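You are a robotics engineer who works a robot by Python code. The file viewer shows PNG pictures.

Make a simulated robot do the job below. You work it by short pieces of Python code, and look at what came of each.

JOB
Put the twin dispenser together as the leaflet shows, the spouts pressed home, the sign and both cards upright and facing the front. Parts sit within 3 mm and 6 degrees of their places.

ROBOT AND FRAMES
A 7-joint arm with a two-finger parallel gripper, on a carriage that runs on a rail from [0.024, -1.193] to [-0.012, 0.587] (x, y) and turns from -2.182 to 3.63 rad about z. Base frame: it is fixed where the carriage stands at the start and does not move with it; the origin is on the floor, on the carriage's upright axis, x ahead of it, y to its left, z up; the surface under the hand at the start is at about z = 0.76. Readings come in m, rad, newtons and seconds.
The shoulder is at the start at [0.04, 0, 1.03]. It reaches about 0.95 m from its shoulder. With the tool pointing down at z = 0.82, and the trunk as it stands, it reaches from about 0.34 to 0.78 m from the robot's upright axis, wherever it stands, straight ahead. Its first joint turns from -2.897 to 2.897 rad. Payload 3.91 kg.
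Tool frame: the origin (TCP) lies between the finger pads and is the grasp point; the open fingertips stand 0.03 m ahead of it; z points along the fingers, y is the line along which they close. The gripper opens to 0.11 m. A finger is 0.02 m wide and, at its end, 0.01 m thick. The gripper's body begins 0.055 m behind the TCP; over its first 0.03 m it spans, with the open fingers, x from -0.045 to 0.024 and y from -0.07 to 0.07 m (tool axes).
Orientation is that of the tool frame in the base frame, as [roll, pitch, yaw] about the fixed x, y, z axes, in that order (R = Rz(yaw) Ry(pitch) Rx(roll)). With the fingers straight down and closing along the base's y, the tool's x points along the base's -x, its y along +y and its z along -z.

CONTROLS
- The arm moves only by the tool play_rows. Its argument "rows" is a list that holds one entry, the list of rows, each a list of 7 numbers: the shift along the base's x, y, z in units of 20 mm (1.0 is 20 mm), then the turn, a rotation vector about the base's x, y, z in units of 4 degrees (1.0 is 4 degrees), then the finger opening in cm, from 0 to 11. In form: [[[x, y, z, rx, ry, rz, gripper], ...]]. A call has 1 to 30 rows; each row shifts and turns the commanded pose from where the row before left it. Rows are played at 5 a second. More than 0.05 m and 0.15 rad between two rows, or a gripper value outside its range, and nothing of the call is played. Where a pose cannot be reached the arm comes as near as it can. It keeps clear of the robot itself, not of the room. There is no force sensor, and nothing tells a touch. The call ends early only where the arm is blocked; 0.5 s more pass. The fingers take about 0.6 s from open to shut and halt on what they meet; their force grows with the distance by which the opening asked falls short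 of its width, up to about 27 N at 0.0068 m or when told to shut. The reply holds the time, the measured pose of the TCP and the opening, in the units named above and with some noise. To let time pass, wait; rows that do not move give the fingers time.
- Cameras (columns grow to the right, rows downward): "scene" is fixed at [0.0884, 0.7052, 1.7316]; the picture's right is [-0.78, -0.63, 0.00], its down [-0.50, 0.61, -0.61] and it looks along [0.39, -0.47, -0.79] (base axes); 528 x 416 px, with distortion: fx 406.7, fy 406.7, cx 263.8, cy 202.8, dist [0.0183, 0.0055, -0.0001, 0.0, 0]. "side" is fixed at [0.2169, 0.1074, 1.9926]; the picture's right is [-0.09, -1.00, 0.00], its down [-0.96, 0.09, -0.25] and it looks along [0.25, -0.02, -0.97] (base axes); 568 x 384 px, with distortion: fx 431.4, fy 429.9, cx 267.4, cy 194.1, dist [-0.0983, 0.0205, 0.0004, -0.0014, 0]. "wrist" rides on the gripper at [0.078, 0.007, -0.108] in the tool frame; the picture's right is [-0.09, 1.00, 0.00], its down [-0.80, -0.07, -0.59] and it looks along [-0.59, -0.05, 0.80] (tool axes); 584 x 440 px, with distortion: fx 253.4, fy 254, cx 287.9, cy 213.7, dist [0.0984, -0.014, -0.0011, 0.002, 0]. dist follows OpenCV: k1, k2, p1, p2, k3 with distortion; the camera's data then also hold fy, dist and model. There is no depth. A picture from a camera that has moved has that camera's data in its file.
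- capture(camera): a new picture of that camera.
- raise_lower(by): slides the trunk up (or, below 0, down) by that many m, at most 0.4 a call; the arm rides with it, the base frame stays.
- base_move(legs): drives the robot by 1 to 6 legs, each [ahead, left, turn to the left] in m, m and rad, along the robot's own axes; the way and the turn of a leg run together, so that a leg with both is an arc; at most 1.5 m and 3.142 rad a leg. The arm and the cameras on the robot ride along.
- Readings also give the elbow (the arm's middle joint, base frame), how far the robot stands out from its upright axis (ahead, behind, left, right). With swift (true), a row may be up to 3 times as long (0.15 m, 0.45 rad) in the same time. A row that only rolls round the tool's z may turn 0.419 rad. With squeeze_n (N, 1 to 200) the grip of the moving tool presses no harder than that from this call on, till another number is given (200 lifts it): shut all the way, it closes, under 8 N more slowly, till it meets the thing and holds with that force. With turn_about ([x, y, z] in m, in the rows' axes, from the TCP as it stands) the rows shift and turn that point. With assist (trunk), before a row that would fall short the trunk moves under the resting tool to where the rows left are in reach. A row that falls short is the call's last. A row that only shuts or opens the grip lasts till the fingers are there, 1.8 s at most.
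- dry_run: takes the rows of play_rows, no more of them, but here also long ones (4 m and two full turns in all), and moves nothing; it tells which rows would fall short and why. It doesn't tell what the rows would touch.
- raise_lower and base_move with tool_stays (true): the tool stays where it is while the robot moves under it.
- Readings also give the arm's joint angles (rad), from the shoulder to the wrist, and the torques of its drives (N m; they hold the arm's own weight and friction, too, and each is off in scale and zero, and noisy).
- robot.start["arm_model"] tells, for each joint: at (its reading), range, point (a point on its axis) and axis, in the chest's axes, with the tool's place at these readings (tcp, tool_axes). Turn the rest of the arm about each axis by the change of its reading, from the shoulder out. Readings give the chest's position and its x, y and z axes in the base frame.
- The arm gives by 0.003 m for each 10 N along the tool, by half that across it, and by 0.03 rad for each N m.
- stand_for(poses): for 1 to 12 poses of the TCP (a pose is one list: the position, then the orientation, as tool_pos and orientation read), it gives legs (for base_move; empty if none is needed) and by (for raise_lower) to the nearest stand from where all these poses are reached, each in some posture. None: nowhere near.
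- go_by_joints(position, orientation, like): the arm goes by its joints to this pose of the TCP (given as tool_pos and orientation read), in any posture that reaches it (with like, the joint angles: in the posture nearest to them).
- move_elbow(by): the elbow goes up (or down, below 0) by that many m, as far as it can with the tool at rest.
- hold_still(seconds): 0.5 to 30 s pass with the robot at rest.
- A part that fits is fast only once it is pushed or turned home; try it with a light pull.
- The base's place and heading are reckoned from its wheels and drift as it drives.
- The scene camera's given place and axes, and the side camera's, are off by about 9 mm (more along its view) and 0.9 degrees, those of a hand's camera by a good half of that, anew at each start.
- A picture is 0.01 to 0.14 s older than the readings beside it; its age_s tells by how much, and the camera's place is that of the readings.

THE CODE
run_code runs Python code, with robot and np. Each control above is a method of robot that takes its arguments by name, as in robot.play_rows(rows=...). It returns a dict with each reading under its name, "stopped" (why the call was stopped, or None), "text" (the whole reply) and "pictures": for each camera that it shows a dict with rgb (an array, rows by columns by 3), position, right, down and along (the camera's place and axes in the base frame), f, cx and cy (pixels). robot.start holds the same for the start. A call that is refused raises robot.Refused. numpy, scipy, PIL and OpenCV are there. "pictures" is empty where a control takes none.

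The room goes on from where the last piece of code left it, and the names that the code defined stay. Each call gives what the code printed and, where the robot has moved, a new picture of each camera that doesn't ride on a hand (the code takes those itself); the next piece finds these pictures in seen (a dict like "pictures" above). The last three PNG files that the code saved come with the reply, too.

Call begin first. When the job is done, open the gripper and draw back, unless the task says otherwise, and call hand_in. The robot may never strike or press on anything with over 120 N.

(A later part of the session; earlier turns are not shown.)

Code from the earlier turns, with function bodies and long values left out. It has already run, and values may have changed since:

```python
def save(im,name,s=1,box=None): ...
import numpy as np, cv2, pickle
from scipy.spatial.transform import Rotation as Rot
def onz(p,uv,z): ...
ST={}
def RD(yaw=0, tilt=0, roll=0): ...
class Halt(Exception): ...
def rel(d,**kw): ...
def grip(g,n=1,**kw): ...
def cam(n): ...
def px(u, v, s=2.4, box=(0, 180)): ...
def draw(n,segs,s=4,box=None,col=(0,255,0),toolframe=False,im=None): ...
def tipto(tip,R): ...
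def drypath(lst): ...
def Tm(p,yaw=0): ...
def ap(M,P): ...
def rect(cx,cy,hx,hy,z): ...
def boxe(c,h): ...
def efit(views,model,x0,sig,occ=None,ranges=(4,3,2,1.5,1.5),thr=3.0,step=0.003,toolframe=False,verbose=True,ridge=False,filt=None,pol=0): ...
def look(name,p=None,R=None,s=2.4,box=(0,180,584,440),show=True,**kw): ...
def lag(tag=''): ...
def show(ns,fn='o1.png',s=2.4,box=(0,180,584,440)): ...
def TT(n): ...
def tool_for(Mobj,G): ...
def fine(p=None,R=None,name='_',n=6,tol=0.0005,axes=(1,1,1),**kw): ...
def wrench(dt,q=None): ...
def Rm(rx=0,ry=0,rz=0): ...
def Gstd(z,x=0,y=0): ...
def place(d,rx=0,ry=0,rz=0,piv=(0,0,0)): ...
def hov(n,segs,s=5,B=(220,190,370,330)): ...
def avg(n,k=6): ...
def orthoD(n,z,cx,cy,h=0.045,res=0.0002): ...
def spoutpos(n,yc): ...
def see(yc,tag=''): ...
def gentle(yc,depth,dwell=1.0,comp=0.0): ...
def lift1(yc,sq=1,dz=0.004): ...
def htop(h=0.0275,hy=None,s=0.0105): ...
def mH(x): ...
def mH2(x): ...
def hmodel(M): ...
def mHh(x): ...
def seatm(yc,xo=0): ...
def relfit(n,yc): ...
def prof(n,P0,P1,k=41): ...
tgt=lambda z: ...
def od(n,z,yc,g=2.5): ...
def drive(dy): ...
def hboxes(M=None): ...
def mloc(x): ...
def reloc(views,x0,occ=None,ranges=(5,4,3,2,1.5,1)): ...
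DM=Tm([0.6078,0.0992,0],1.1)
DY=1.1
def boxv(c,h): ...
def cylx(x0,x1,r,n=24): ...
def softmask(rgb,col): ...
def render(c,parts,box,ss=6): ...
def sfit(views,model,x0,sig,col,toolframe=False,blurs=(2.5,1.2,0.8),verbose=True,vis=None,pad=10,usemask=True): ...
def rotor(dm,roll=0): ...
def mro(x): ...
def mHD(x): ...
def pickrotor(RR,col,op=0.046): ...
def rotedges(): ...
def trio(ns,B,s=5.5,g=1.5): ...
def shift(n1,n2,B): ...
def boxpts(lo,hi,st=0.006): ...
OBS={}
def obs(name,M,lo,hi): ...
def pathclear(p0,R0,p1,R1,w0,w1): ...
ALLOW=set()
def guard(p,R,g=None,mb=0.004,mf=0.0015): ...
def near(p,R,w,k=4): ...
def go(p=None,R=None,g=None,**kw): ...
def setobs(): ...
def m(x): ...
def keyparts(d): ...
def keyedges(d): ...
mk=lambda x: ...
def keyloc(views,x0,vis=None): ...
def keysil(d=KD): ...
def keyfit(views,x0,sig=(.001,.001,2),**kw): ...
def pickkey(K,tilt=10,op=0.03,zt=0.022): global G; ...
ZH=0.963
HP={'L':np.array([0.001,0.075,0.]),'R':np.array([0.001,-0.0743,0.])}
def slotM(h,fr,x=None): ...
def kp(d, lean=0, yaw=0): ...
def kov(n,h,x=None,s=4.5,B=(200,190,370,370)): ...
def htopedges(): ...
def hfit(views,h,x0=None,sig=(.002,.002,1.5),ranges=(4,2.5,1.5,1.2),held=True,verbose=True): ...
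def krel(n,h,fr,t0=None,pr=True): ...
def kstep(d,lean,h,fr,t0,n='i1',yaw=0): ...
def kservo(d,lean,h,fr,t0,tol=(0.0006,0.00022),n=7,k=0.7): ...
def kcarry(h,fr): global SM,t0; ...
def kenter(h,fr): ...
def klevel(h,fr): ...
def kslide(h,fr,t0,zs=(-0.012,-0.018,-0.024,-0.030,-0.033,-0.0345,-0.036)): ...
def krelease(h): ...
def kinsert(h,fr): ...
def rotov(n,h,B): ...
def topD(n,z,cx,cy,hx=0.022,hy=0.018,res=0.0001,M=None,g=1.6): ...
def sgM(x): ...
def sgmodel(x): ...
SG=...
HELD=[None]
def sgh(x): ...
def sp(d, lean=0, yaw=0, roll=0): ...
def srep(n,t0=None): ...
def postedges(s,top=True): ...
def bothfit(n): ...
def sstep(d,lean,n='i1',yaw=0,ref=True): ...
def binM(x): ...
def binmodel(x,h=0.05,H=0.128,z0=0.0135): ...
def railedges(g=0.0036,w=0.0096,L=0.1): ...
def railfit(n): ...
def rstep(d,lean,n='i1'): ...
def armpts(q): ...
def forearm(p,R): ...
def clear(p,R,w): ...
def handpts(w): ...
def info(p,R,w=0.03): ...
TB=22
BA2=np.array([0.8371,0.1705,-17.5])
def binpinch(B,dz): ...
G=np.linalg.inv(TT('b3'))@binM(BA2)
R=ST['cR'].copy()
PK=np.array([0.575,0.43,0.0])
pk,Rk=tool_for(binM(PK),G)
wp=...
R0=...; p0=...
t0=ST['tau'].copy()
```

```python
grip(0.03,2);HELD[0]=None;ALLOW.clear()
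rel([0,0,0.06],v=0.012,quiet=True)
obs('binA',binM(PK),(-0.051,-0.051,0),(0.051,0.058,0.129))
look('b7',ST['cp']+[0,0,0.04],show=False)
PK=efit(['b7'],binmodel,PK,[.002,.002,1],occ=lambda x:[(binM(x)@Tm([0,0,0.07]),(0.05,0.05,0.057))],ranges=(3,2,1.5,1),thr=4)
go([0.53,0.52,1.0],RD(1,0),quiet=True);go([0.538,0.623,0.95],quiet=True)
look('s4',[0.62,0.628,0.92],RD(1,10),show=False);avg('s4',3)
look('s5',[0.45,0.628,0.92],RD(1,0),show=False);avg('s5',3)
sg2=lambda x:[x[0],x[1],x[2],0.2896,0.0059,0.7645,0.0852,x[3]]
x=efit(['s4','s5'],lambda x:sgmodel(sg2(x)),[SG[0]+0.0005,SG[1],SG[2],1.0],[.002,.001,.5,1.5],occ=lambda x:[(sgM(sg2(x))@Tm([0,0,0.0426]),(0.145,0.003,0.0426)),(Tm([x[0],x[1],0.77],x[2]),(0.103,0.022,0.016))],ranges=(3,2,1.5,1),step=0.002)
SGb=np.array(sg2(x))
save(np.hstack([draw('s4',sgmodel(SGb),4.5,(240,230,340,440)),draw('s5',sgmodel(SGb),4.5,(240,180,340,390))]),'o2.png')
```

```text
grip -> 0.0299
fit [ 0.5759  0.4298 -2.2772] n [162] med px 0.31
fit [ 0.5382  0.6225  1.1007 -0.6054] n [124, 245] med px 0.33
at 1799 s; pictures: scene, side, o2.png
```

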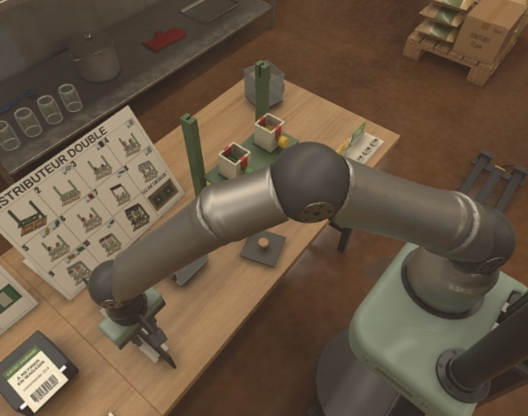

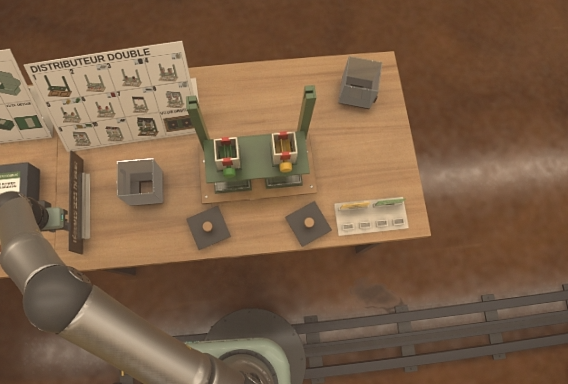

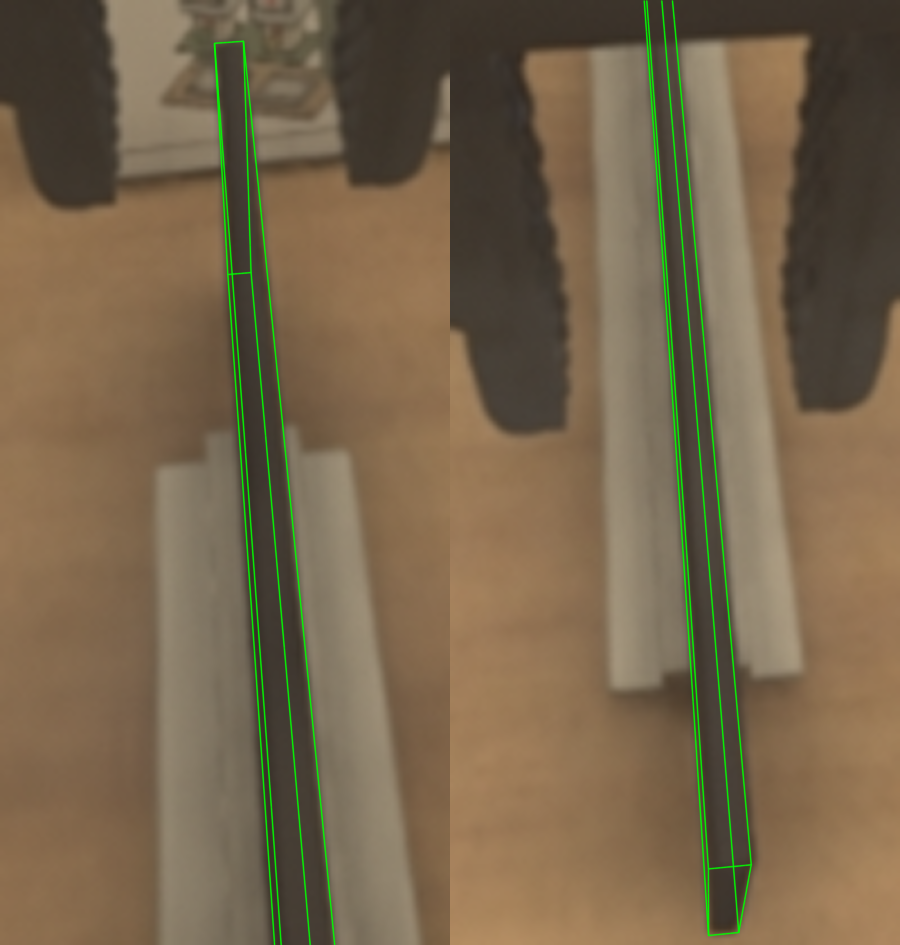

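```python
OBS.pop('sign');MS=Tm([0.5383,0.6233,0.7645],1.1);R=RD(1.1);pg=np.array([0.5383,0.6229,0.832])
go(pg+[0,0,0.08],R,quiet=True);fine(pg+[0,0,0.03],R,'g1',v=0.015,n=2);fine(pg,R,'g2',v=0.008,n=3,tol=0.0005)
grip(0.0,2,squeeze_n=200);look('g3',show=False);lag()
G1=np.linalg.inv(TT('g3'))@MS
rel([0,0,0.02],v=0.005,quiet=True);rel([0,0,0.04],v=0.015,quiet=True);look('g4',show=False);avg('g4',5)
G=Gstd(G1[2,3],G1[0,3],0)@Rm(0,Rot.from_matrix(np.diag([-1.,1,-1])@G1[:3,:3]).as_euler('xyz',degrees=True)[1],0)
h=efit(['g4'],sgh,[0,0,0.006],[.001,1,.0003],toolframe=True,ranges=(2,1.5,1),step=0.001)
G=G@Tm([0,0.0003,0],-0.05);HELD[0]=ap(G,boxpts(np.array([-0.145,-0.003,0]),np.array([0.145,0.003,0.085]),0.006))
go([0.53,0.61,1.02],quiet=True,v=0.02);go([0.50,0.42,1.10],quiet=True,v=0.02)
go([0.50,0.40,1.12],RD(DY-90),quiet=True,w=0.08);go(ap(DM,[-0.05,0.0,1.17]),quiet=True,v=0.02)
go(*sp([0,0,0.022]),quiet=True,v=0.015);fine(*sp([0,0,0.015]),'i0',n=2,v=0.005);srep('i0')
ALLOW.update({'h:postL','h:postR'});OFF=np.zeros(4);t0=ST['tau'].copy()
for z in(0.012,0.009,0.007,0.005,0.0035):
    f,c,e,W=sstep([-0.003,0,z],2.5)
    if z==0.012: t0=ST['tau'].copy()
    OFF[1]-=0.5*f[1]*(abs(f[1])>0.0003)
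```

```text
fine g1 [0.538  0.6236 0.8623] off mm [-0.3  0.7  0.3] deg [-0.1  -0.06  0.19] it 1 w 0.0299
fine g2 [0.5385 0.6232 0.8313] off mm [ 0.2  0.3 -0.7] deg [-0.04 -0.07 -0.31] it 2 w 0.0299
grip -> 0.0055
 at [0.5382 0.6234 0.8313] off mm [-0.1  0.5 -0.7] deg [-0.02 -0.07 -0.27] w 0.0055 tau [  0.08 -26.79  -0.86  -6.41  -0.04   0.     0.09]
fit [0.0005 0.0064 0.0062] n [92] med px 0.08
fine i0 [0.6871 0.1016 1.1615] off mm [ 0.1  0.8 -0.3] deg [0.13 0.09 0.18] it 1 w 0.0055
i0 far [-0.95  0.5  14.41] near [-0.95 -0.42 15.06] deg [-0.08  0.13  0.18] W 
i1 far [-2.59  0.93 12.61] near [-2.35 -0.18 24.35] deg [0.13 2.32 0.22] ref [-0.96 -0.6  -0.33] W [ 1.81 -0.04  0.21 -0.08  0.38  0.03]
i1 far [-2.17 -0.12  9.37] near [-1.94 -1.03 20.92] deg [0.13 2.28 0.18] ref [-0.28  0.43 -0.36] W [-3.13  0.12 -0.53  0.   -0.73 -0.05]
i1 far [-2.4   0.14  7.5 ] near [-2.17 -0.88 18.99] deg [0.12 2.27 0.2 ] ref [-0.52  0.47 -0.35] W [-3.02  0.17 -0.63  0.01 -0.64 -0.01]
i1 far [-2.86  0.26  4.47] near [-2.62 -0.84 16.21] deg [0.11 2.32 0.22] ref [-0.06  0.15 -0.29] W [-3.13  0.51 -0.46 -0.05 -0.63 -0.04]
i1 far [-2.96  0.34  3.15] near [-2.72 -0.88 14.76] deg [0.14 2.29 0.24] ref [-0.47 -0.18 -0.28] W [-2.04  0.3  -0.08 -0.04 -0.43 -0.02]
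at 1836 s; pictures: scene, side
```

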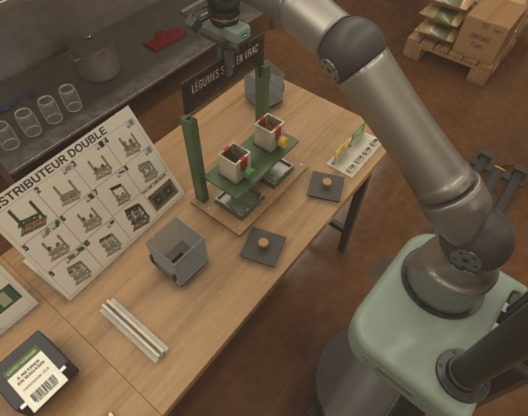

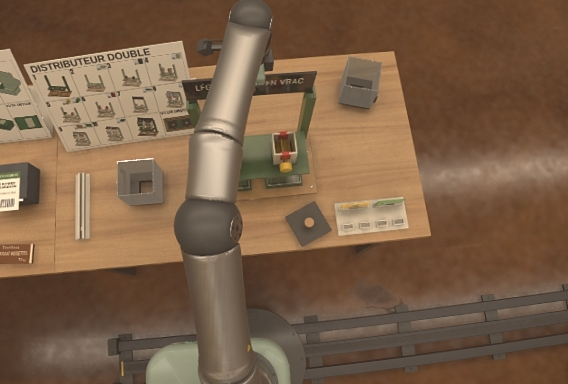

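```python
G=G@Tm([0,0.0001,0],0.04)
OFF[3]-=0.25;OFF[1]-=0.0001
for i in range(8):
    f,c,e,W=sstep([-0.003,0,0.003],2.5)
    if abs(f[1]-0.0001)<0.00035 and abs(e[2])<0.13: break
    OFF[1]-=0.5*(f[1]-0.0001)*(abs(f[1]-0.0001)>0.0003);OFF[3]-=0.4*e[2]*(abs(e[2])>0.1)
else: raise Halt('not aligned')
e0=e[1]
for z in(0.0005,-0.002,-0.004):
    f,c,e,W=sstep([-0.003,0,z],2.5)
    if e[1]<e0-0.3 or abs(W[3])>0.3: print('touch');break
```

```text
i1 far [-3.75  0.29  2.74] near [-3.54  1.33 13.84] deg [ 0.07  2.19 -0.21] ref [-0.54 -1.01 -0.3 ] W [-0.54 -0.27 -0.02  0.15 -0.14 -0.  ]
i1 far [-3.43  0.17  4.56] near [-3.21  1.21 15.91] deg [ 0.09  2.24 -0.21] ref [-0.34 -0.3  -0.3 ] W [-2.45  0.17 -0.15 -0.03 -0.5  -0.07]
i1 far [-3.43  0.14  4.56] near [-3.21  1.17 15.91] deg [ 0.09  2.24 -0.2 ] ref [-0.31 -0.28 -0.31] W [-2.05  0.54 -0.24 -0.07 -0.46 -0.03]
i1 far [-2.91 -0.49  4.05] near [-2.68  0.41 15.36] deg [ 0.07  2.23 -0.18] ref [-0.99 -0.41 -0.29] W [-2.2   0.16  0.1   0.03 -0.46 -0.04]
i1 far [-2.89 -0.49  4.08] near [-2.66  0.41 15.38] deg [ 0.07  2.23 -0.18] ref [-1.05 -0.38 -0.27] W [-2.06  0.25 -0.12 -0.01 -0.44 -0.03]
i1 far [-2.73  0.59  3.82] near [-2.5  -0.74 15.36] deg [0.13 2.28 0.26] ref [-0.58 -0.21 -0.32] W [-4.04  0.55 -0.73 -0.08 -0.85 -0.04]
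i1 far [-2.75  0.59  3.87] near [-2.51 -0.76 15.4 ] deg [0.13 2.28 0.27] ref [-0.58 -0.19 -0.31] W [-1.56  0.1   0.02 -0.02 -0.32 -0.05]
i1 far [-2.81 -0.39  3.85] near [-2.57  0.69 15.65] deg [ 0.14  2.33 -0.21] ref [-0.66  0.13 -0.32] W [-4.31  0.42 -0.41 -0.   -0.92 -0.04]
Traceback (most recent call last):
  File "code164", line 7, in <module>
    else: raise Halt('not aligned')
          ^^^^^^^^^^^^^^^^^^^^^^^^^
Halt: not aligned
at 1843 s; pictures: scene, side
```

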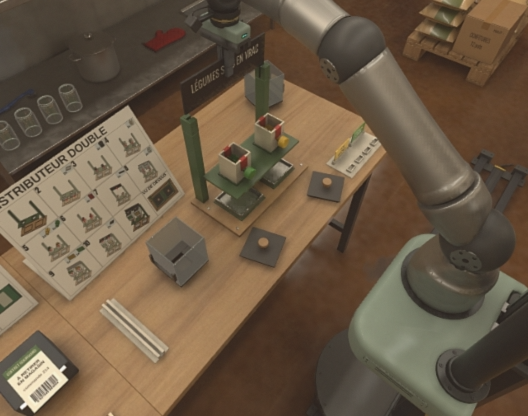

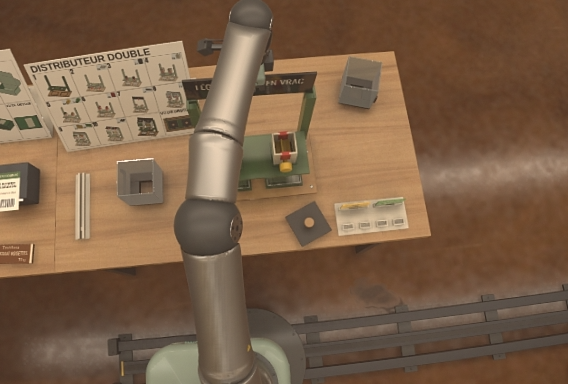

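```python
OFF[3]+=0.65;f,c,e,W=sstep([-0.003,0,0.005],2.5)
OFF[3]-=0.45;f,c,e,W=sstep([-0.003,0,0.004],2.5)
for i in range(8):
    if abs(f[1])<0.0004: break
    OFF[1]-=0.4*f[1];f,c,e,W=sstep([-0.003,0,0.003],2.5)
else: raise Halt('not aligned')
e0=e[1];t0=ST['tau'].copy()
for z in(0.0005,-0.002,-0.004):
    f,c,e,W=sstep([-0.003,0,z],2.5)
    if e[1]<e0-0.3 or abs(W[3])>0.3: print('touch');break
```

```text
i1 far [-3.2  -0.11  5.02] near [-2.95 -3.03 16.62] deg [0.04 2.29 0.58] ref [-0.71 -0.3  -0.33] W [-5.08  0.78 -0.58 -0.12 -1.06 -0.03]
i1 far [-2.85  0.3   4.75] near [-2.63 -0.13 16.16] deg [0.12 2.26 0.09] ref [-0.68  0.4  -0.31] W [-4.27  0.51 -0.38 -0.07 -0.86 -0.06]
i1 far [-3.75 -0.3   0.63] near [-3.53 -0.34 11.95] deg [0.08 2.24 0.01] ref [-0.58  0.66 -0.41] W [ 3.17 -0.47  0.58  0.09  0.63  0.03]
i1 far [-3.59 -0.25 -1.9 ] near [-3.36 -0.57  9.51] deg [0.09 2.26 0.06] ref [-0.47  0.13 -0.34] W [ 1.57 -0.1  -0.64  0.03  0.26  0.04]
i1 far [-3.06 -0.64 -3.68] near [-2.85 -1.18  7.43] deg [0.14 2.2  0.11] ref [-0.34 -0.22 -0.36] W [-0.05 -0.24  0.01  0.06 -0.14  0.08]
at 1849 s; pictures: scene, side
```

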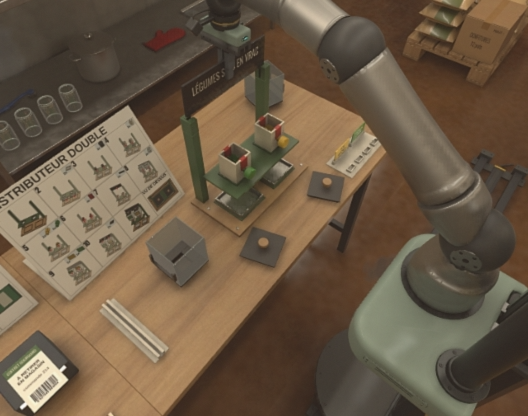

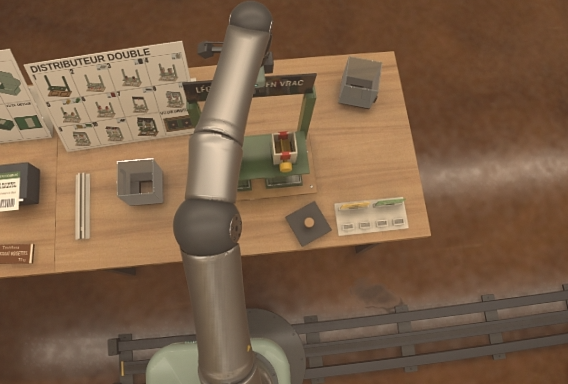

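```python
OFF[1]+=0.0005
f,c,e,W=sstep([-0.001,0,-0.006],2.5)
OFF[1]-=0.4*c[1]*(abs(c[1])>0.0003)
f,c,e,W=sstep([0.0003,0,-0.007],2.3)
for i in range(8):
    if abs(c[1])<0.0004 and -0.0004<c[0]<0.001: break
    OFF[1]-=0.4*c[1]*(abs(c[1])>0.0003);OFF[0]+=0.5*(0.0003-c[0])*(abs(0.0003-c[0])>0.0005);f,c,e,W=sstep([0.0003,0,-0.007],2.3)
else: raise Halt('not aligned')
e0=e[1];ok=True
for z in(-0.009,-0.011,-0.013,-0.0145):
    f,c,e,W=sstep([0.0002,0,z],2.3)
    if e[1]>e0+0.3 or abs(W[3])>0.35: print('touch');ok=False;break
if ok:
    OFF[0]-=0.0003
    for z,l in((-0.015,1.4),(-0.015,0.6),(-0.020,0.2),(-0.027,0.2),(-0.034,0.2),(-0.038,0.2),(-0.040,0.2),(-0.0415,0.2),(-0.043,0.2)):
        f,c,e,W=sstep([0.0,0,z],l,ref=False)
        OFF[1]-=0.3*(f[1]+c[1])/2*(abs(f[1]+c[1])>0.0007)
        if abs(W[3])>0.45 or W[2]>3: print('touch');break
```

```text
i1 far [-0.98  0.13 -4.3 ] near [-0.75 -0.22  7.15] deg [0.08 2.26 0.07] ref [-0.52  0.61 -0.35] W [ 2.42 -0.5   0.14  0.09  0.48  0.06]
i1 far [-0.21 -0.47 -6.63] near [ 0.01 -1.05  4.55] deg [0.11 2.21 0.11] ref [-0.36 -0.17 -0.36] W [ 0.19  0.32 -0.04 -0.06 -0.05  0.07]
i1 far [ 0.09  0.25 -6.78] near [0.32 0.02 4.78] deg [0.05 2.28 0.05] ref [-0.62  0.58 -0.34] W [ 1.25 -0.43 -0.21  0.09  0.21  0.04]
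i1 far [ 0.27  0.4  -8.98] near [0.51 0.17 2.76] deg [0.01 2.32 0.05] ref [-0.73  0.3  -0.33] W [ 2.98 -0.3   0.23  0.11  0.61  0.05]
i1 far [  0.11   0.56 -10.87] near [0.34 0.22 0.78] deg [0.05 2.3  0.07] ref [-0.5  -0.28 -0.32] W [ 2.93 -0.56  0.06  0.11  0.55  0.03]
i1 far [  0.06   0.71 -12.25] near [ 0.29  0.42 -0.66] deg [-0.01  2.29  0.06] ref [-1.3   0.05 -0.33] W [ 2.19 -0.16 -0.03  0.08  0.44  0.02]
i1 far [ -0.1    0.39 -15.1 ] near [ 0.14  0.13 -3.32] deg [0.01 2.33 0.05] ref [-1.11  0.31 -0.35] W [ 1.4   0.12 -0.09 -0.03  0.21  0.03]
i1 far [ -0.98  -0.01 -14.54] near [-0.88 -0.01 -7.06] deg [ 0.07  1.48 -0.  ] ref [-0.38  0.6  -0.3 ] W [ 1.39 -2.66  0.29  0.02  0.08 -0.07]
i1 far [ -0.72  -0.59 -14.87] near [ -0.7   -0.25 -11.28] deg [-0.05  0.71 -0.07] ref [-1.    0.45 -0.39] W [ 0.05 -1.49  0.    0.02 -0.15  0.04]
i1 far [ -0.78  -0.34 -20.2 ] near [ -0.77  -0.46 -17.89] deg [-0.26  0.46  0.02] ref [-0.44  0.13 -0.33] W [ 0.78 -0.27 -0.27  0.07  0.09  0.04]
i1 far [ -0.71  -0.28 -27.56] near [ -0.7    0.21 -25.96] deg [-0.21  0.32 -0.1 ] ref [-0.74  0.44 -0.32] W [ 1.14 -3.17  0.29  0.19  0.08 -0.01]
i1 far [ -0.84  -0.35 -35.16] near [ -0.84  -0.2  -34.19] deg [-0.18  0.19 -0.03] ref [-0.66  0.04 -0.35] W [ 4.17 -3.75  1.01  0.1   0.8   0.05]
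i1 far [ -0.78  -0.29 -38.87] near [ -0.77  -0.28 -37.14] deg [-0.21  0.34 -0.  ] ref [-0.02  0.56 -0.37] W [ 3.65 -1.33  0.5   0.22  0.69  0.05]
i1 far [ -0.67  -0.11 -41.16] near [ -0.67  -0.64 -40.54] deg [-0.2   0.12  0.1 ] ref [ 0.13  0.01 -0.3 ] W [ 4.14  0.48  0.78 -0.21  0.78 -0.03]
i1 far [ -0.37  -0.25 -41.14] near [ -0.37  -0.57 -41.26] deg [-0.17 -0.02  0.06] ref [-0.47 -0.3  -0.31] W [ 5.35 -0.2   2.74  0.13  1.08  0.07]
i1 far [ -0.36  -0.31 -41.12] near [ -0.36  -0.63 -41.24] deg [-0.08 -0.02  0.06] ref [-0.16 -0.36 -0.31] W [ 1.78  0.73  5.03 -0.14  0.3   0.07]
touch
at 1866 s; pictures: scene, side
```

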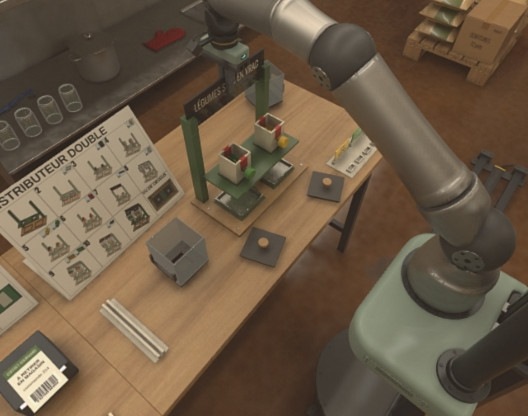

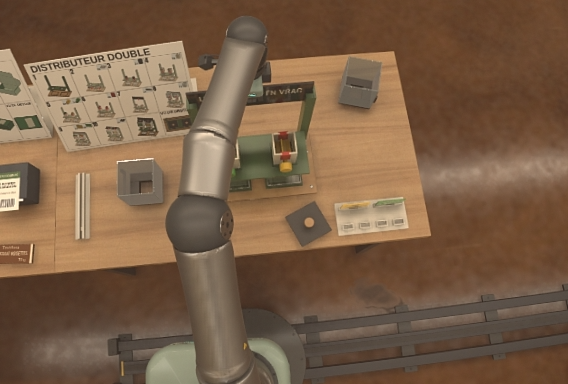

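```python
rel([0,0,0.0015],quiet=True);grip(0.03,2);HELD[0]=None;ALLOW.clear()
rel([0,0,0.068],v=0.012,quiet=True)
obs('signUp',DM,(0.075,-0.146,1.04),(0.084,0.146,1.126))
go(ap(DM,[-0.08,0,1.18]),quiet=True);print(ST['q'],ST['r']['elbow'])
go([0.52,0.40,1.10],RD(-90,0),g=0.11,quiet=True)
obs('binA',binM(PK),(-0.051,-0.051,0),(0.051,0.058,0.129))
look('c1',[0.576,0.375,0.94],RD(-90,0),show=False);avg('c1',4)
look('c2',[0.576,0.44,0.935],RD(-90,5),show=False);avg('c2',4)
look('c3',[0.576,0.52,0.93],RD(-90,25),show=False);avg('c3',4);print(ST['q'],ST['r']['elbow'])
show(['c1','c2'],'o1.png');show(['c3'],'o2.png')
```

```text
grip -> 0.0295
[-0.298  0.335 -0.548  1.656  0.19   1.199  1.243] [0.1937, 0.1931, 1.4772]
[-0.908  1.176 -0.499  0.96   0.113  1.328  2.152] [0.2786, 0.4447, 1.2439]
at 1879 s; pictures: scene, side, o1.png, o2.png
```

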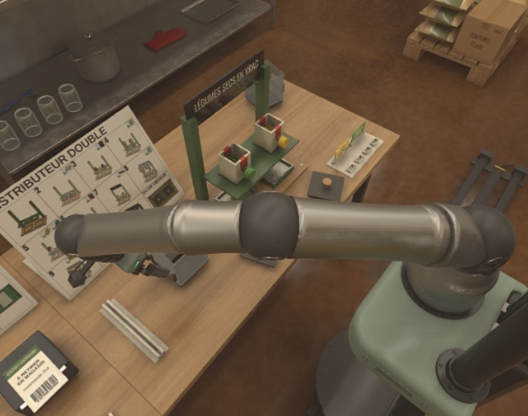

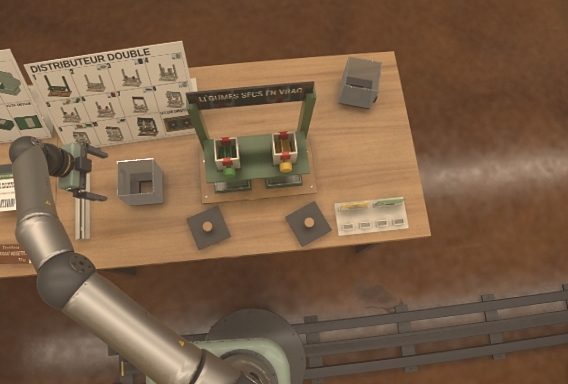

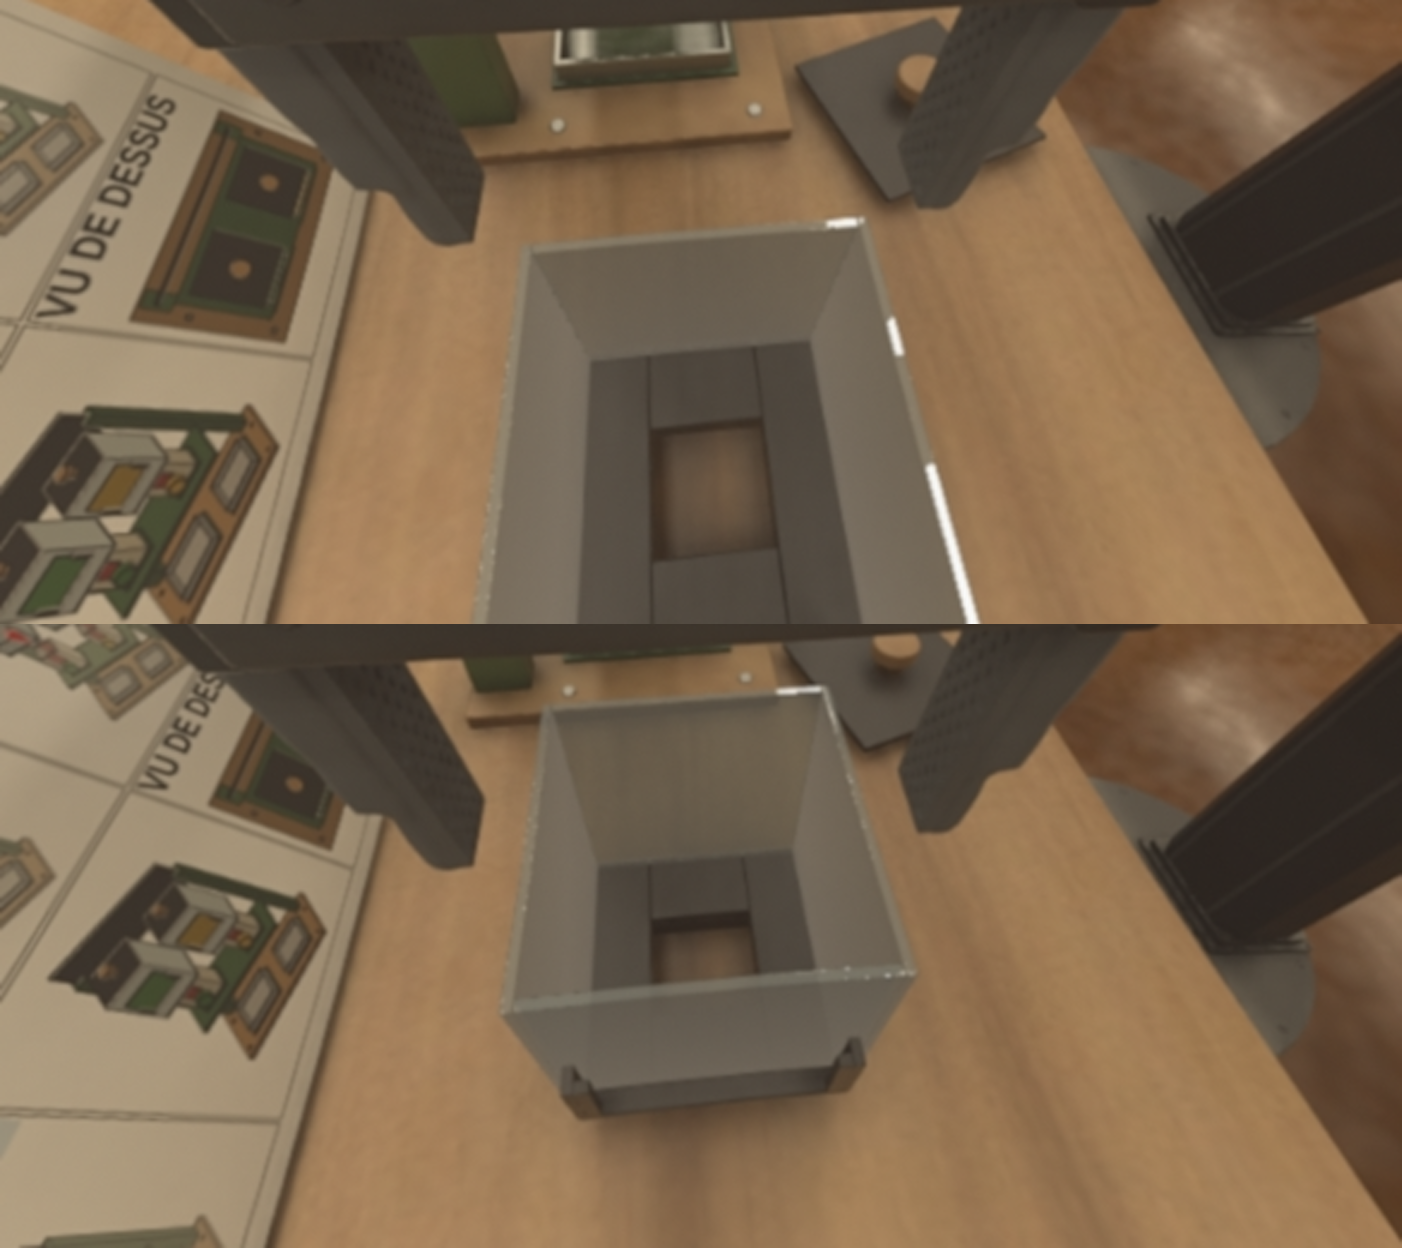

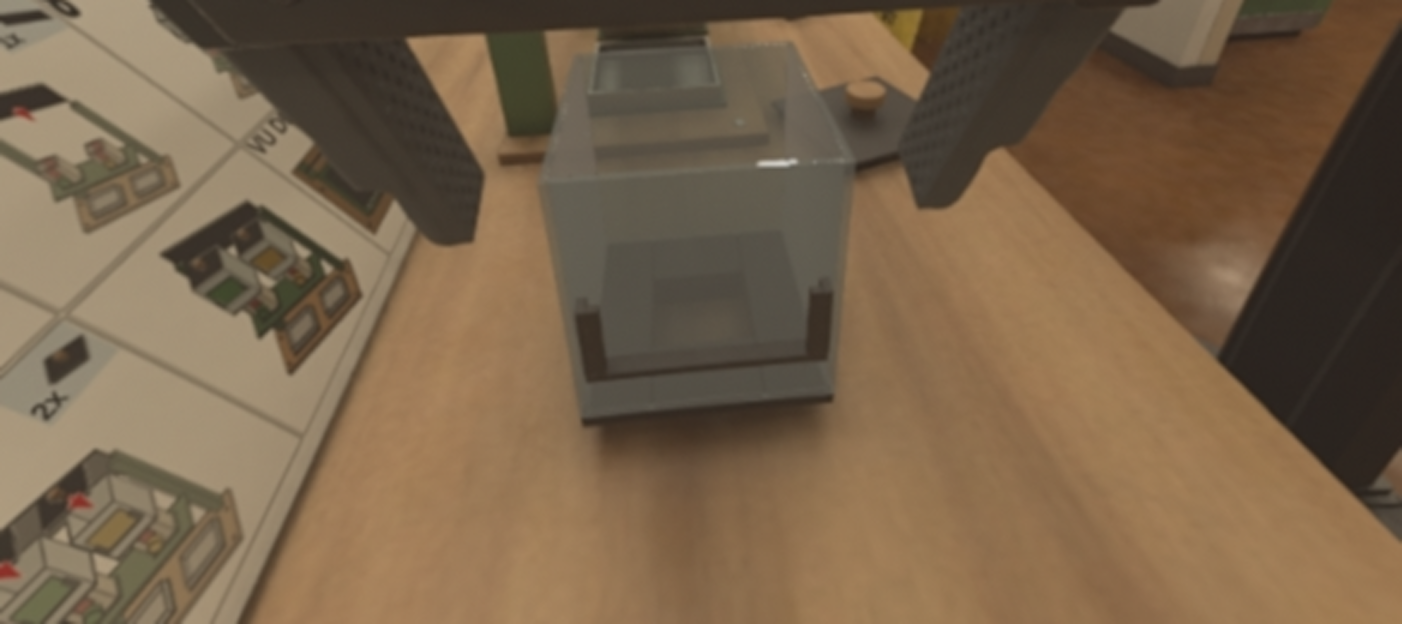

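```python
PK=efit(['c1','c2','c3'],binmodel,[0.576,0.43,0],[.002,.002,1],occ=lambda x:[(binM(x)@Tm([0,0,0.07]),(0.05,0.05,0.057))],ranges=(3,2,1.5,1),thr=4)
obs('rail',Tm([SG[0],SG[1],0]),(-0.102,-0.022,0.76),(0.102,0.022,0.778))
wp=[([0.54,0.50,1.0],RD(-80,10)),([0.47,0.46,1.0],RD(0,10)),([0.45,0.44,0.93],RD(0,45)),([0.45,0.43,0.812],RD(0,55))]
drypath(wp)
for a,b in wp: go(a,b,quiet=True,v=0.025);print(ST['q'].round(2))
look('c4',show=False);avg('c4',5)
save(np.clip(draw('c4',[],5,(170,220,420,360))*1.6,0,255).astype(np.uint8),'o1.png')
```

```text
fit [ 0.5742  0.4289 -0.0063] n [92, 204, 216] med px 0.24
[2, 8, 11, 13] every row is in reach
[-0.9   0.82 -0.42  1.38  0.16  1.05  1.9 ]
[-0.7   0.52 -0.08  1.88 -0.12  0.6   0.71]
[-1.61  0.94 -0.96  2.27 -0.21 -0.26  1.29]
[-1.71  1.46 -0.89  2.19  0.16 -0.46  1.43]
at 1886 s; pictures: scene, side, o1.png
```

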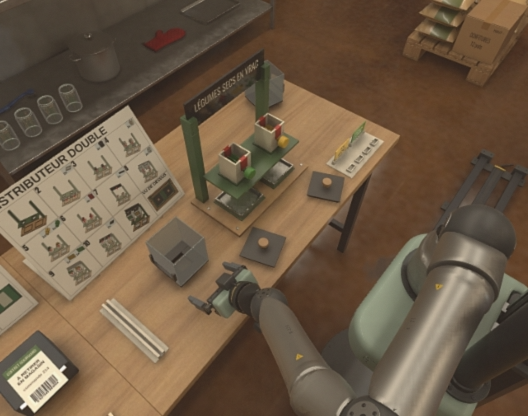

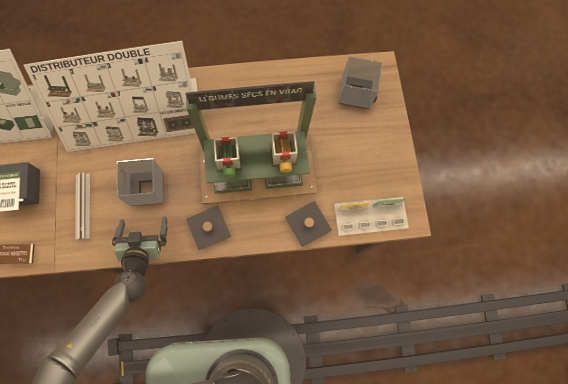

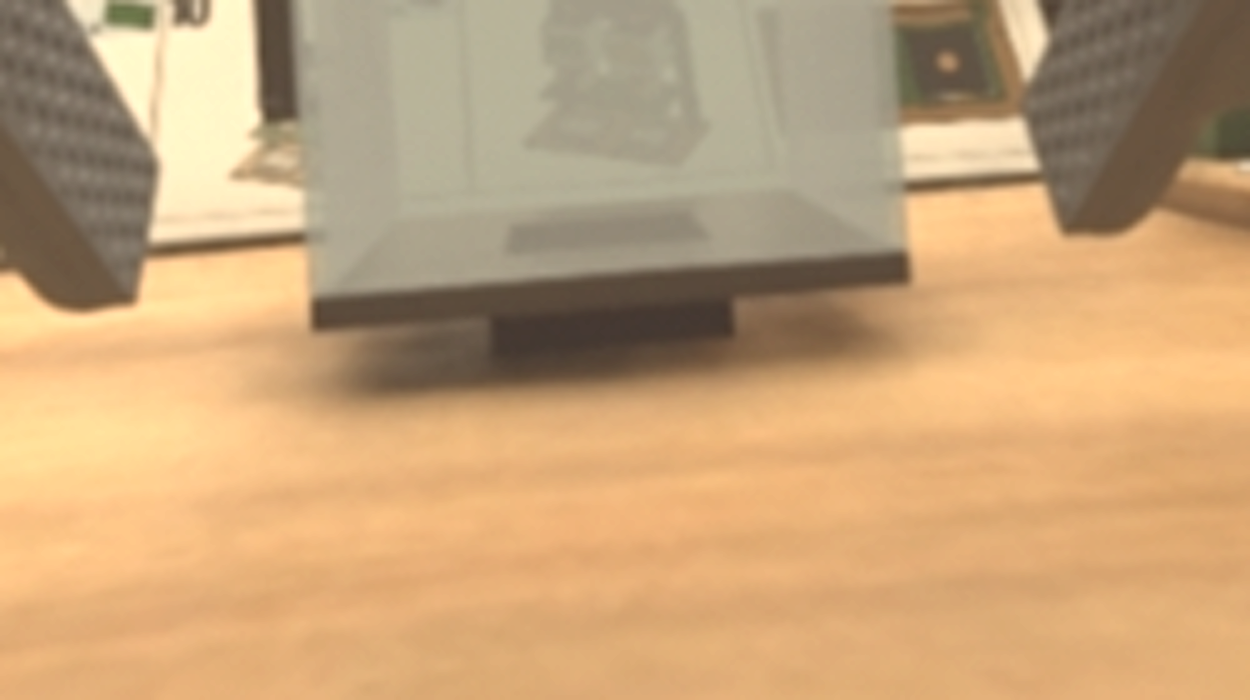

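```python
avg('c4',6)
look('c5',[0.455,0.475,0.812],RD(-20,55),show=False);avg('c5',6)
def binfull(x,d):
    px_,py_,z0,z1=d
    return [ap(binM(x),s) for s in boxe((0,0,(z1+z0)/2),(0.05,0.05,(z1-z0)/2))+boxe((0,0,z0/2),(px_,py_,z0/2))]
for n in('c4','c5'): print(onz(cam(n),px(494,355,5,(170,220)),0.76) if n=='c4' else '',onz(cam(n),px(735,335,5,(170,220)),0.76) if n=='c4' else '')
xb=efit(['c4','c5'],lambda x:binfull(x[:3],x[3:]),[*PK,0.025,0.0225,0.012,0.017],[.001,.001,.3,.002,.002,.002,.002],occ=lambda x:[(binM(x)@Tm([0,0,0.07]),(0.05,0.05,0.07-x[5])),(binM(x)@Tm([0,0,0.006]),(x[3],x[4],0.006))],ranges=(3,2,1.5,1),thr=3,step=0.001)
save(np.vstack([np.clip(draw(n,binfull(xb[:3],xb[3:]),7,(195,250,395,310))*1.7,0,255).astype(np.uint8) for n in('c4','c5')]),'o1.png')
save(np.hstack([topD('c1',0.76+xb[6],0,0,0.03,0.03,0.0001,binM(PK)@Tm([0,0,-0.76]),2.2),topD('c1',0.76,0,0,0.03,0.03,0.0001,binM(PK)@Tm([0,0,-0.76]),2.2)]),'o2.png')
```

```text
[0.5509 0.4506 0.76  ] [0.5509 0.4055 0.76  ]
 
fit [ 0.574   0.428  -0.3203  0.0245  0.0227  0.0123  0.0178] n [268, 460] med px 0.12
at 1888 s; pictures: scene, side, o1.png, o2.png
```

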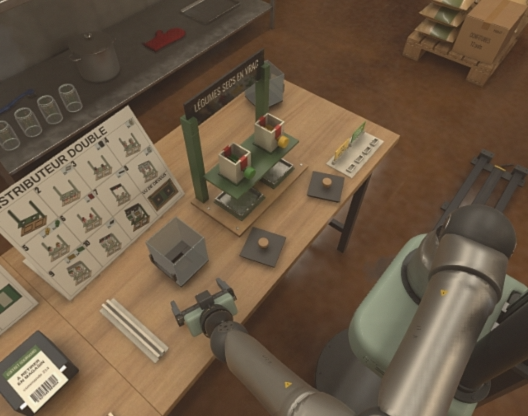

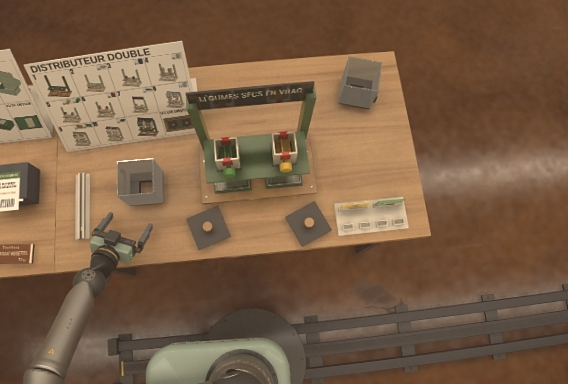

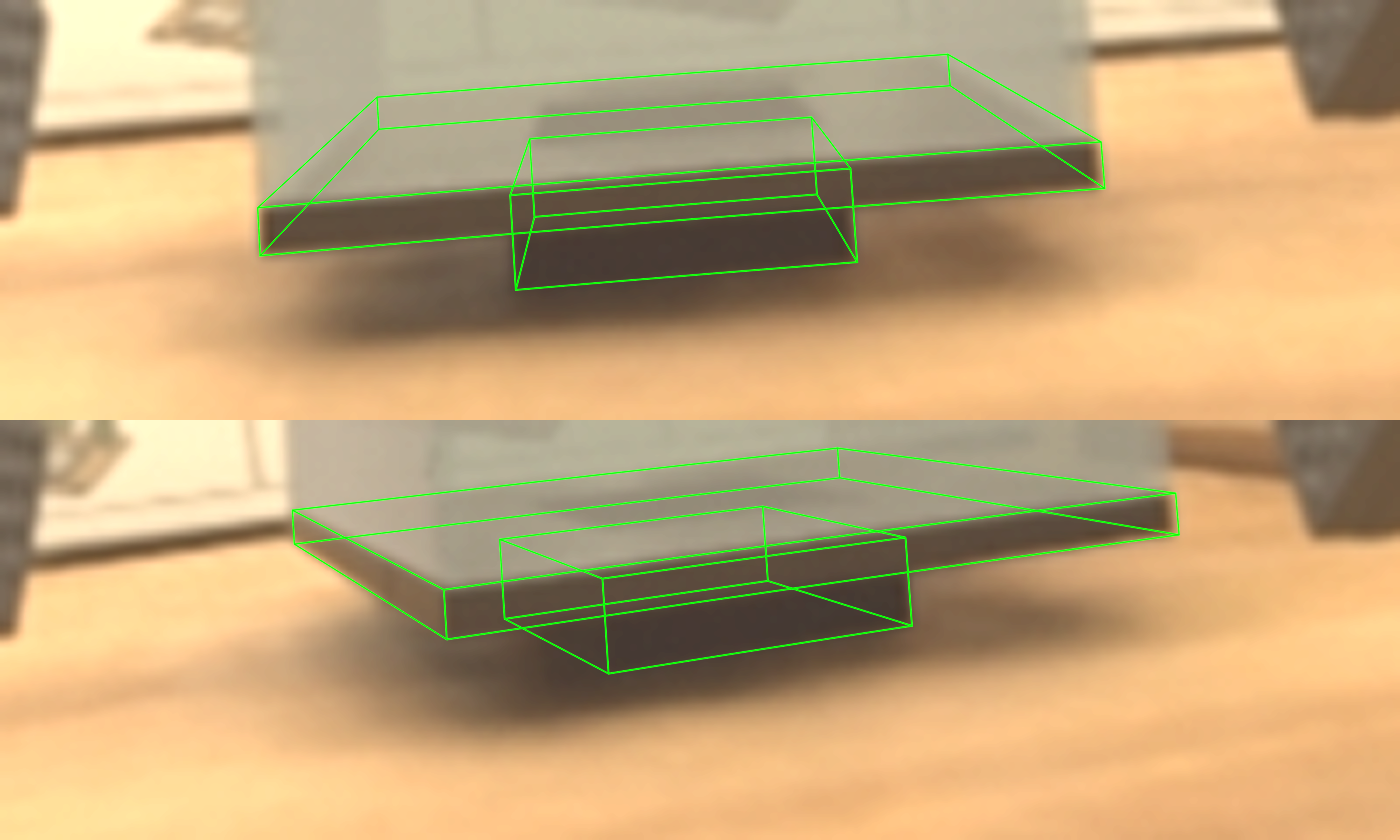

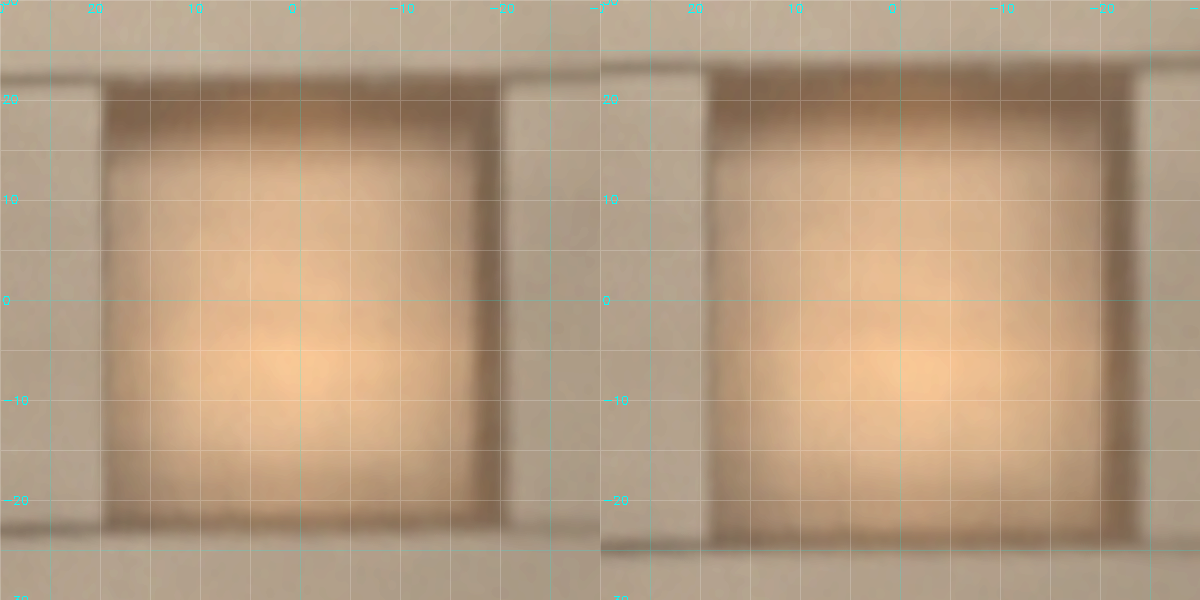

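```python
for a,b in [([0.45,0.44,0.93],RD(0,45)),([0.47,0.46,1.0],RD(0,10)),([0.55,0.44,1.0],RD(-90,0))]: go(a,b,quiet=True,v=0.025);print(ST['q'].round(2))
print(ST['r']['elbow'])
```

```text
[-1.59  0.92 -0.92  2.26 -0.06 -0.25  1.13]
[-0.74  0.52 -0.12  1.88 -0.08  0.61  0.68]
[-0.77  0.74 -0.41  1.54  0.35  0.94  1.81]
[0.2504, 0.3548, 1.3881]
at 1894 s; pictures: scene, side
```

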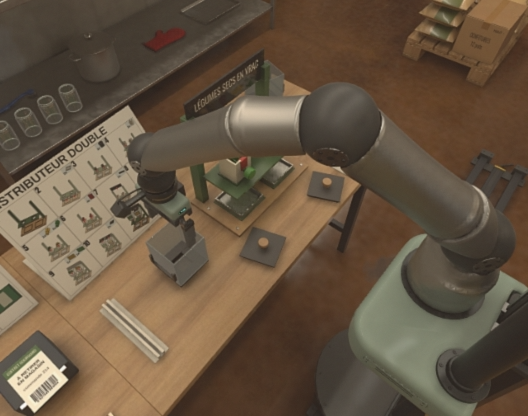

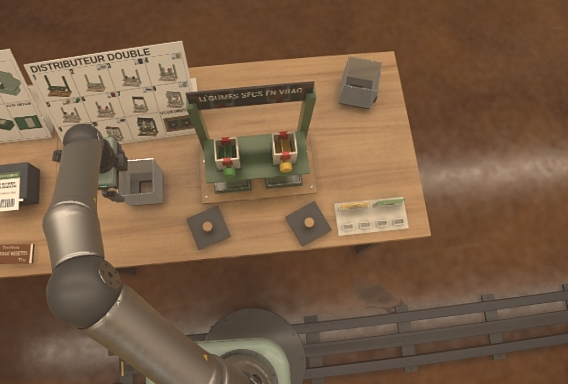

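```python
def binedges(): return boxe((0,0,0.070),(0.05,0.05,0.058))
def binhand(n,G0,verbose=True):
    M=lambda x:G0@Tm([0,0,0.11])@Tm(x[:3],x[3])@Rm(0,x[4],0)@Tm([0,0,-0.11])
    x=efit([n],lambda x:[ap(M(x),s) for s in binedges()],[0]*5,[.001,.0005,.0003,.3,.3],occ=lambda x:[(M(x)@Tm([0,0,0.07]),(0.05,0.05,0.058))],toolframe=True,ranges=(2,1.5,1),thr=4,step=0.002,verbose=verbose)
    return M(x)
def pickbin(B,tilt=0,ox=0,zt=0.083):
    global G
    MB=Tm([B[0],B[1],0.76],B[2]);R=RD(B[2],tilt);P=lambda dz:tipto(ap(MB,[ox,0,zt+dz]),R)
    go(P(0.08),R,g=0.11,quiet=True,v=0.02)
    fine(P(0.052),R,'g1',n=3,v=0.01,tol=0.0007);avg('g1',3)
    x=efit(['g1'],binmodel,B,[.001,.001,.5],occ=lambda x:[(binM(x)@Tm([0,0,0.07]),(0.05,0.05,0.057))],ranges=(3,2,1.5,1),thr=4)
    if np.abs(x[:2]-B[:2]).max()>0.0025: raise Halt('bin not where expected')
    ALLOW.add('f:binA');ALLOW.add('f:binB')
    fine(P(0),R,'g2',n=2,v=0.008,tol=0.0007);avg('g2',3)
    grip(0.0,1,squeeze_n=25);look('g3',show=False);lag()
    G1=np.linalg.inv(TT('g3'))@MB
    Tn_=np.eye(4);Tn_[:3,:3]=R;Tn_[:3,3]=P(0);G=np.linalg.inv(Tn_)@MB;print('G1',G1[:3,3].round(4),'nom',G[:3,3].round(4))
    G[0,3]=G1[0,3];G[2,3]=G1[2,3]
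    rel([0,0,0.03],v=0.006,quiet=True);look('g4',show=False);avg('g4',4)
    G2=binhand('g4',G)
    save(hov('g4',[[ap(TT('g4')@G,s) for s in binedges()+[rect(0,0,0.02,0.0225,0.0175)]]],2.0,(110,180,480,440)),'o1.png')
    return G2
G2=pickbin(np.array([0.5742,0.4287,-90.1]))
OBS.pop('binA');ALLOW.clear()
```

```text
fine g1 [0.5745 0.429  0.9256] off mm [0.3 0.3 0.6] deg [ 0.26 -0.    0.27] it 1 w 0.1097
fit [  0.5741   0.4283 -89.8007] n [190] med px 0.25
fine g2 [0.5749 0.4286 0.8726] off mm [ 0.7 -0.1 -0.4] deg [-0.19  0.09 -0.22] it 1 w 0.1097
grip -> 0.0998
 at [0.5749 0.4292 0.8727] off mm [ 0.7  0.5 -0.3] deg [-0.2   0.06 -0.22] w 0.0998 tau [  0.03 -23.23  -3.43  -5.6    0.05   0.09   0.06]
G1 [-0.0001 -0.0006  0.1127] nom [-0.     0.     0.113]
fit [ 0.0007  0.     -0.0002  0.4806  0.2957] n [150] med px 0.16
at 1905 s; pictures: scene, side, o1.png
```

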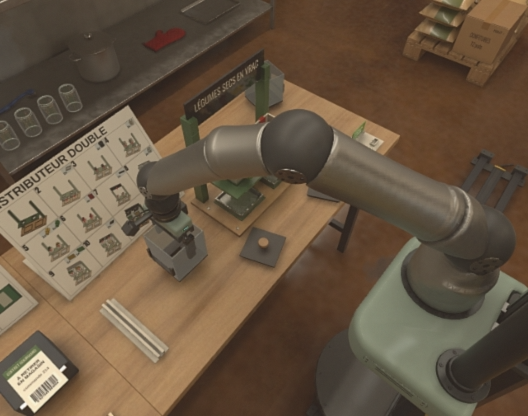

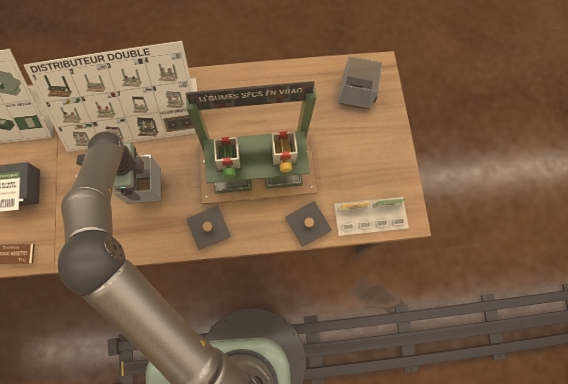

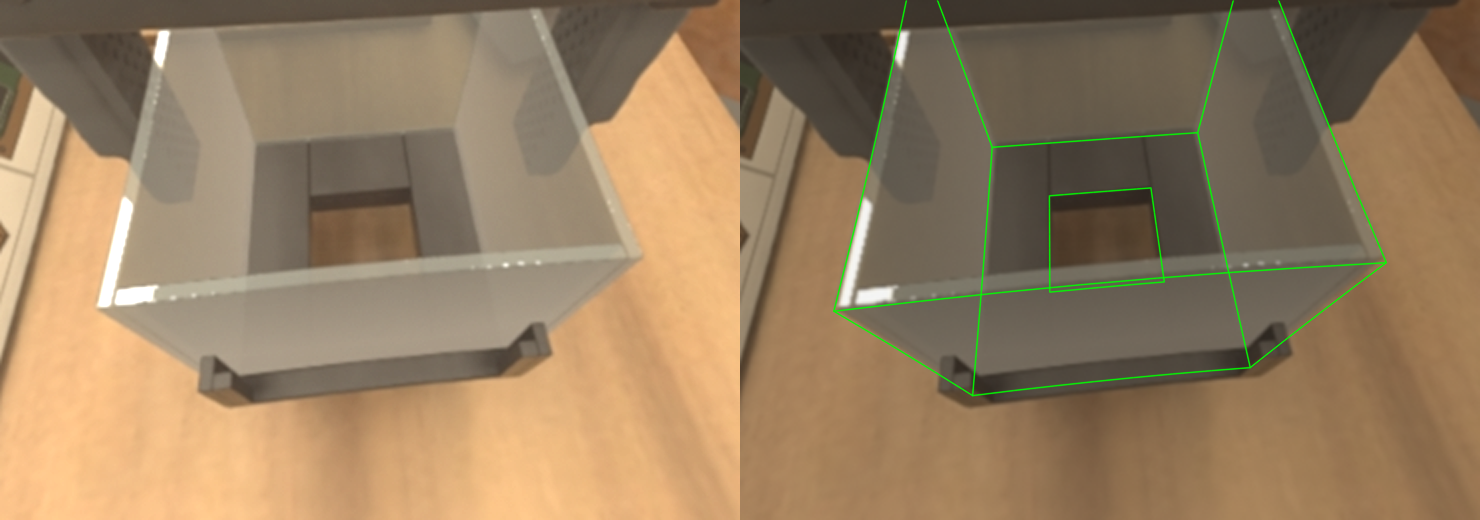

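```python
G=G@Tm([0.0002,0,0],0.25)
def binpts(): return np.vstack([boxpts(np.array([-0.05,-0.05,0.012]),np.array([0.05,0.05,0.128]),0.008),boxpts(np.array([-0.0225,-0.025,0]),np.array([0.0225,0.025,0.012]),0.008),boxpts(np.array([-0.059,-0.045,0.046]),np.array([-0.05,0.045,0.082]),0.008)])
HELD[0]=ap(G,binpts())
HP['L']=np.array([-0.0004,0.0752,-0.1]);HP['R']=np.array([0.0006,-0.0742,-0.1])
def bp(h,d,rx=0,ry=0,rz=0,piv=(0,0,0)): return place([HP[h][0]+d[0],HP[h][1]+d[1],ZH+d[2]],rx,ry,HP[h][2]+rz,piv)
def brep(n,h,t0=None):
    m=np.linalg.inv(DM@Tm([HP[h][0],HP[h][1],ZH],HP[h][2]))@TT(n)@G;e=Rot.from_matrix(m[:3,:3]).as_euler('xyz',degrees=True);W=wrench(ST['tau']-t0) if t0 is not None else np.zeros(6)
    print(n,(m[:3,3]*1000).round(1),e.round(2),'W',W.round(2));return m[:3,3],e,W
go([0.56,0.43,1.12],quiet=True,v=0.02);go([0.50,0.36,1.12],RD(DY),quiet=True,w=0.08)
p,R=bp('L',[0,0,0.03]);go([0.50,p[1],1.12],R,quiet=True,v=0.02);go(p,R,quiet=True,v=0.015)
fine(*bp('L',[0,0,0.008]),'i0',n=3,v=0.005);avg('i0',4);brep('i0','L')
def houedges(h): 
    M=DM@Tm([HP[h][0],HP[h][1],ZH],HP[h][2]);return [ap(M,q) for q in htopedges()]+[ap(M,rect(s*0.028,0,0.0045,0.013,0)) for s in(1,-1)]+[ap(M@Tm([0,0,-0.0425]),s) for s in rotedges()[:2]]
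save(hov('i0',[houedges('L')+mloc([0.6071,0.0991,1.1,0.8855]),[ap(TT('i0')@G,s) for s in [rect(0,0,0.02,0.0225,0.0175),rect(0,0,0.02,0.0225,0)]]],3.0,(170,220,420,440)),'o1.png')
```

```text
fine i0 [0.6056 0.1739 1.083 ] off mm [-0.  -0.4 -0.6] deg [ 0.04 -0.18  0.19] it 2 w 0.0998
i0 [ 0.3 -0.4  7.4] [ 0.04 -0.18  0.19] W [0. 0. 0. 0. 0. 0.]
at 1921 s; pictures: scene, side, o1.png
```

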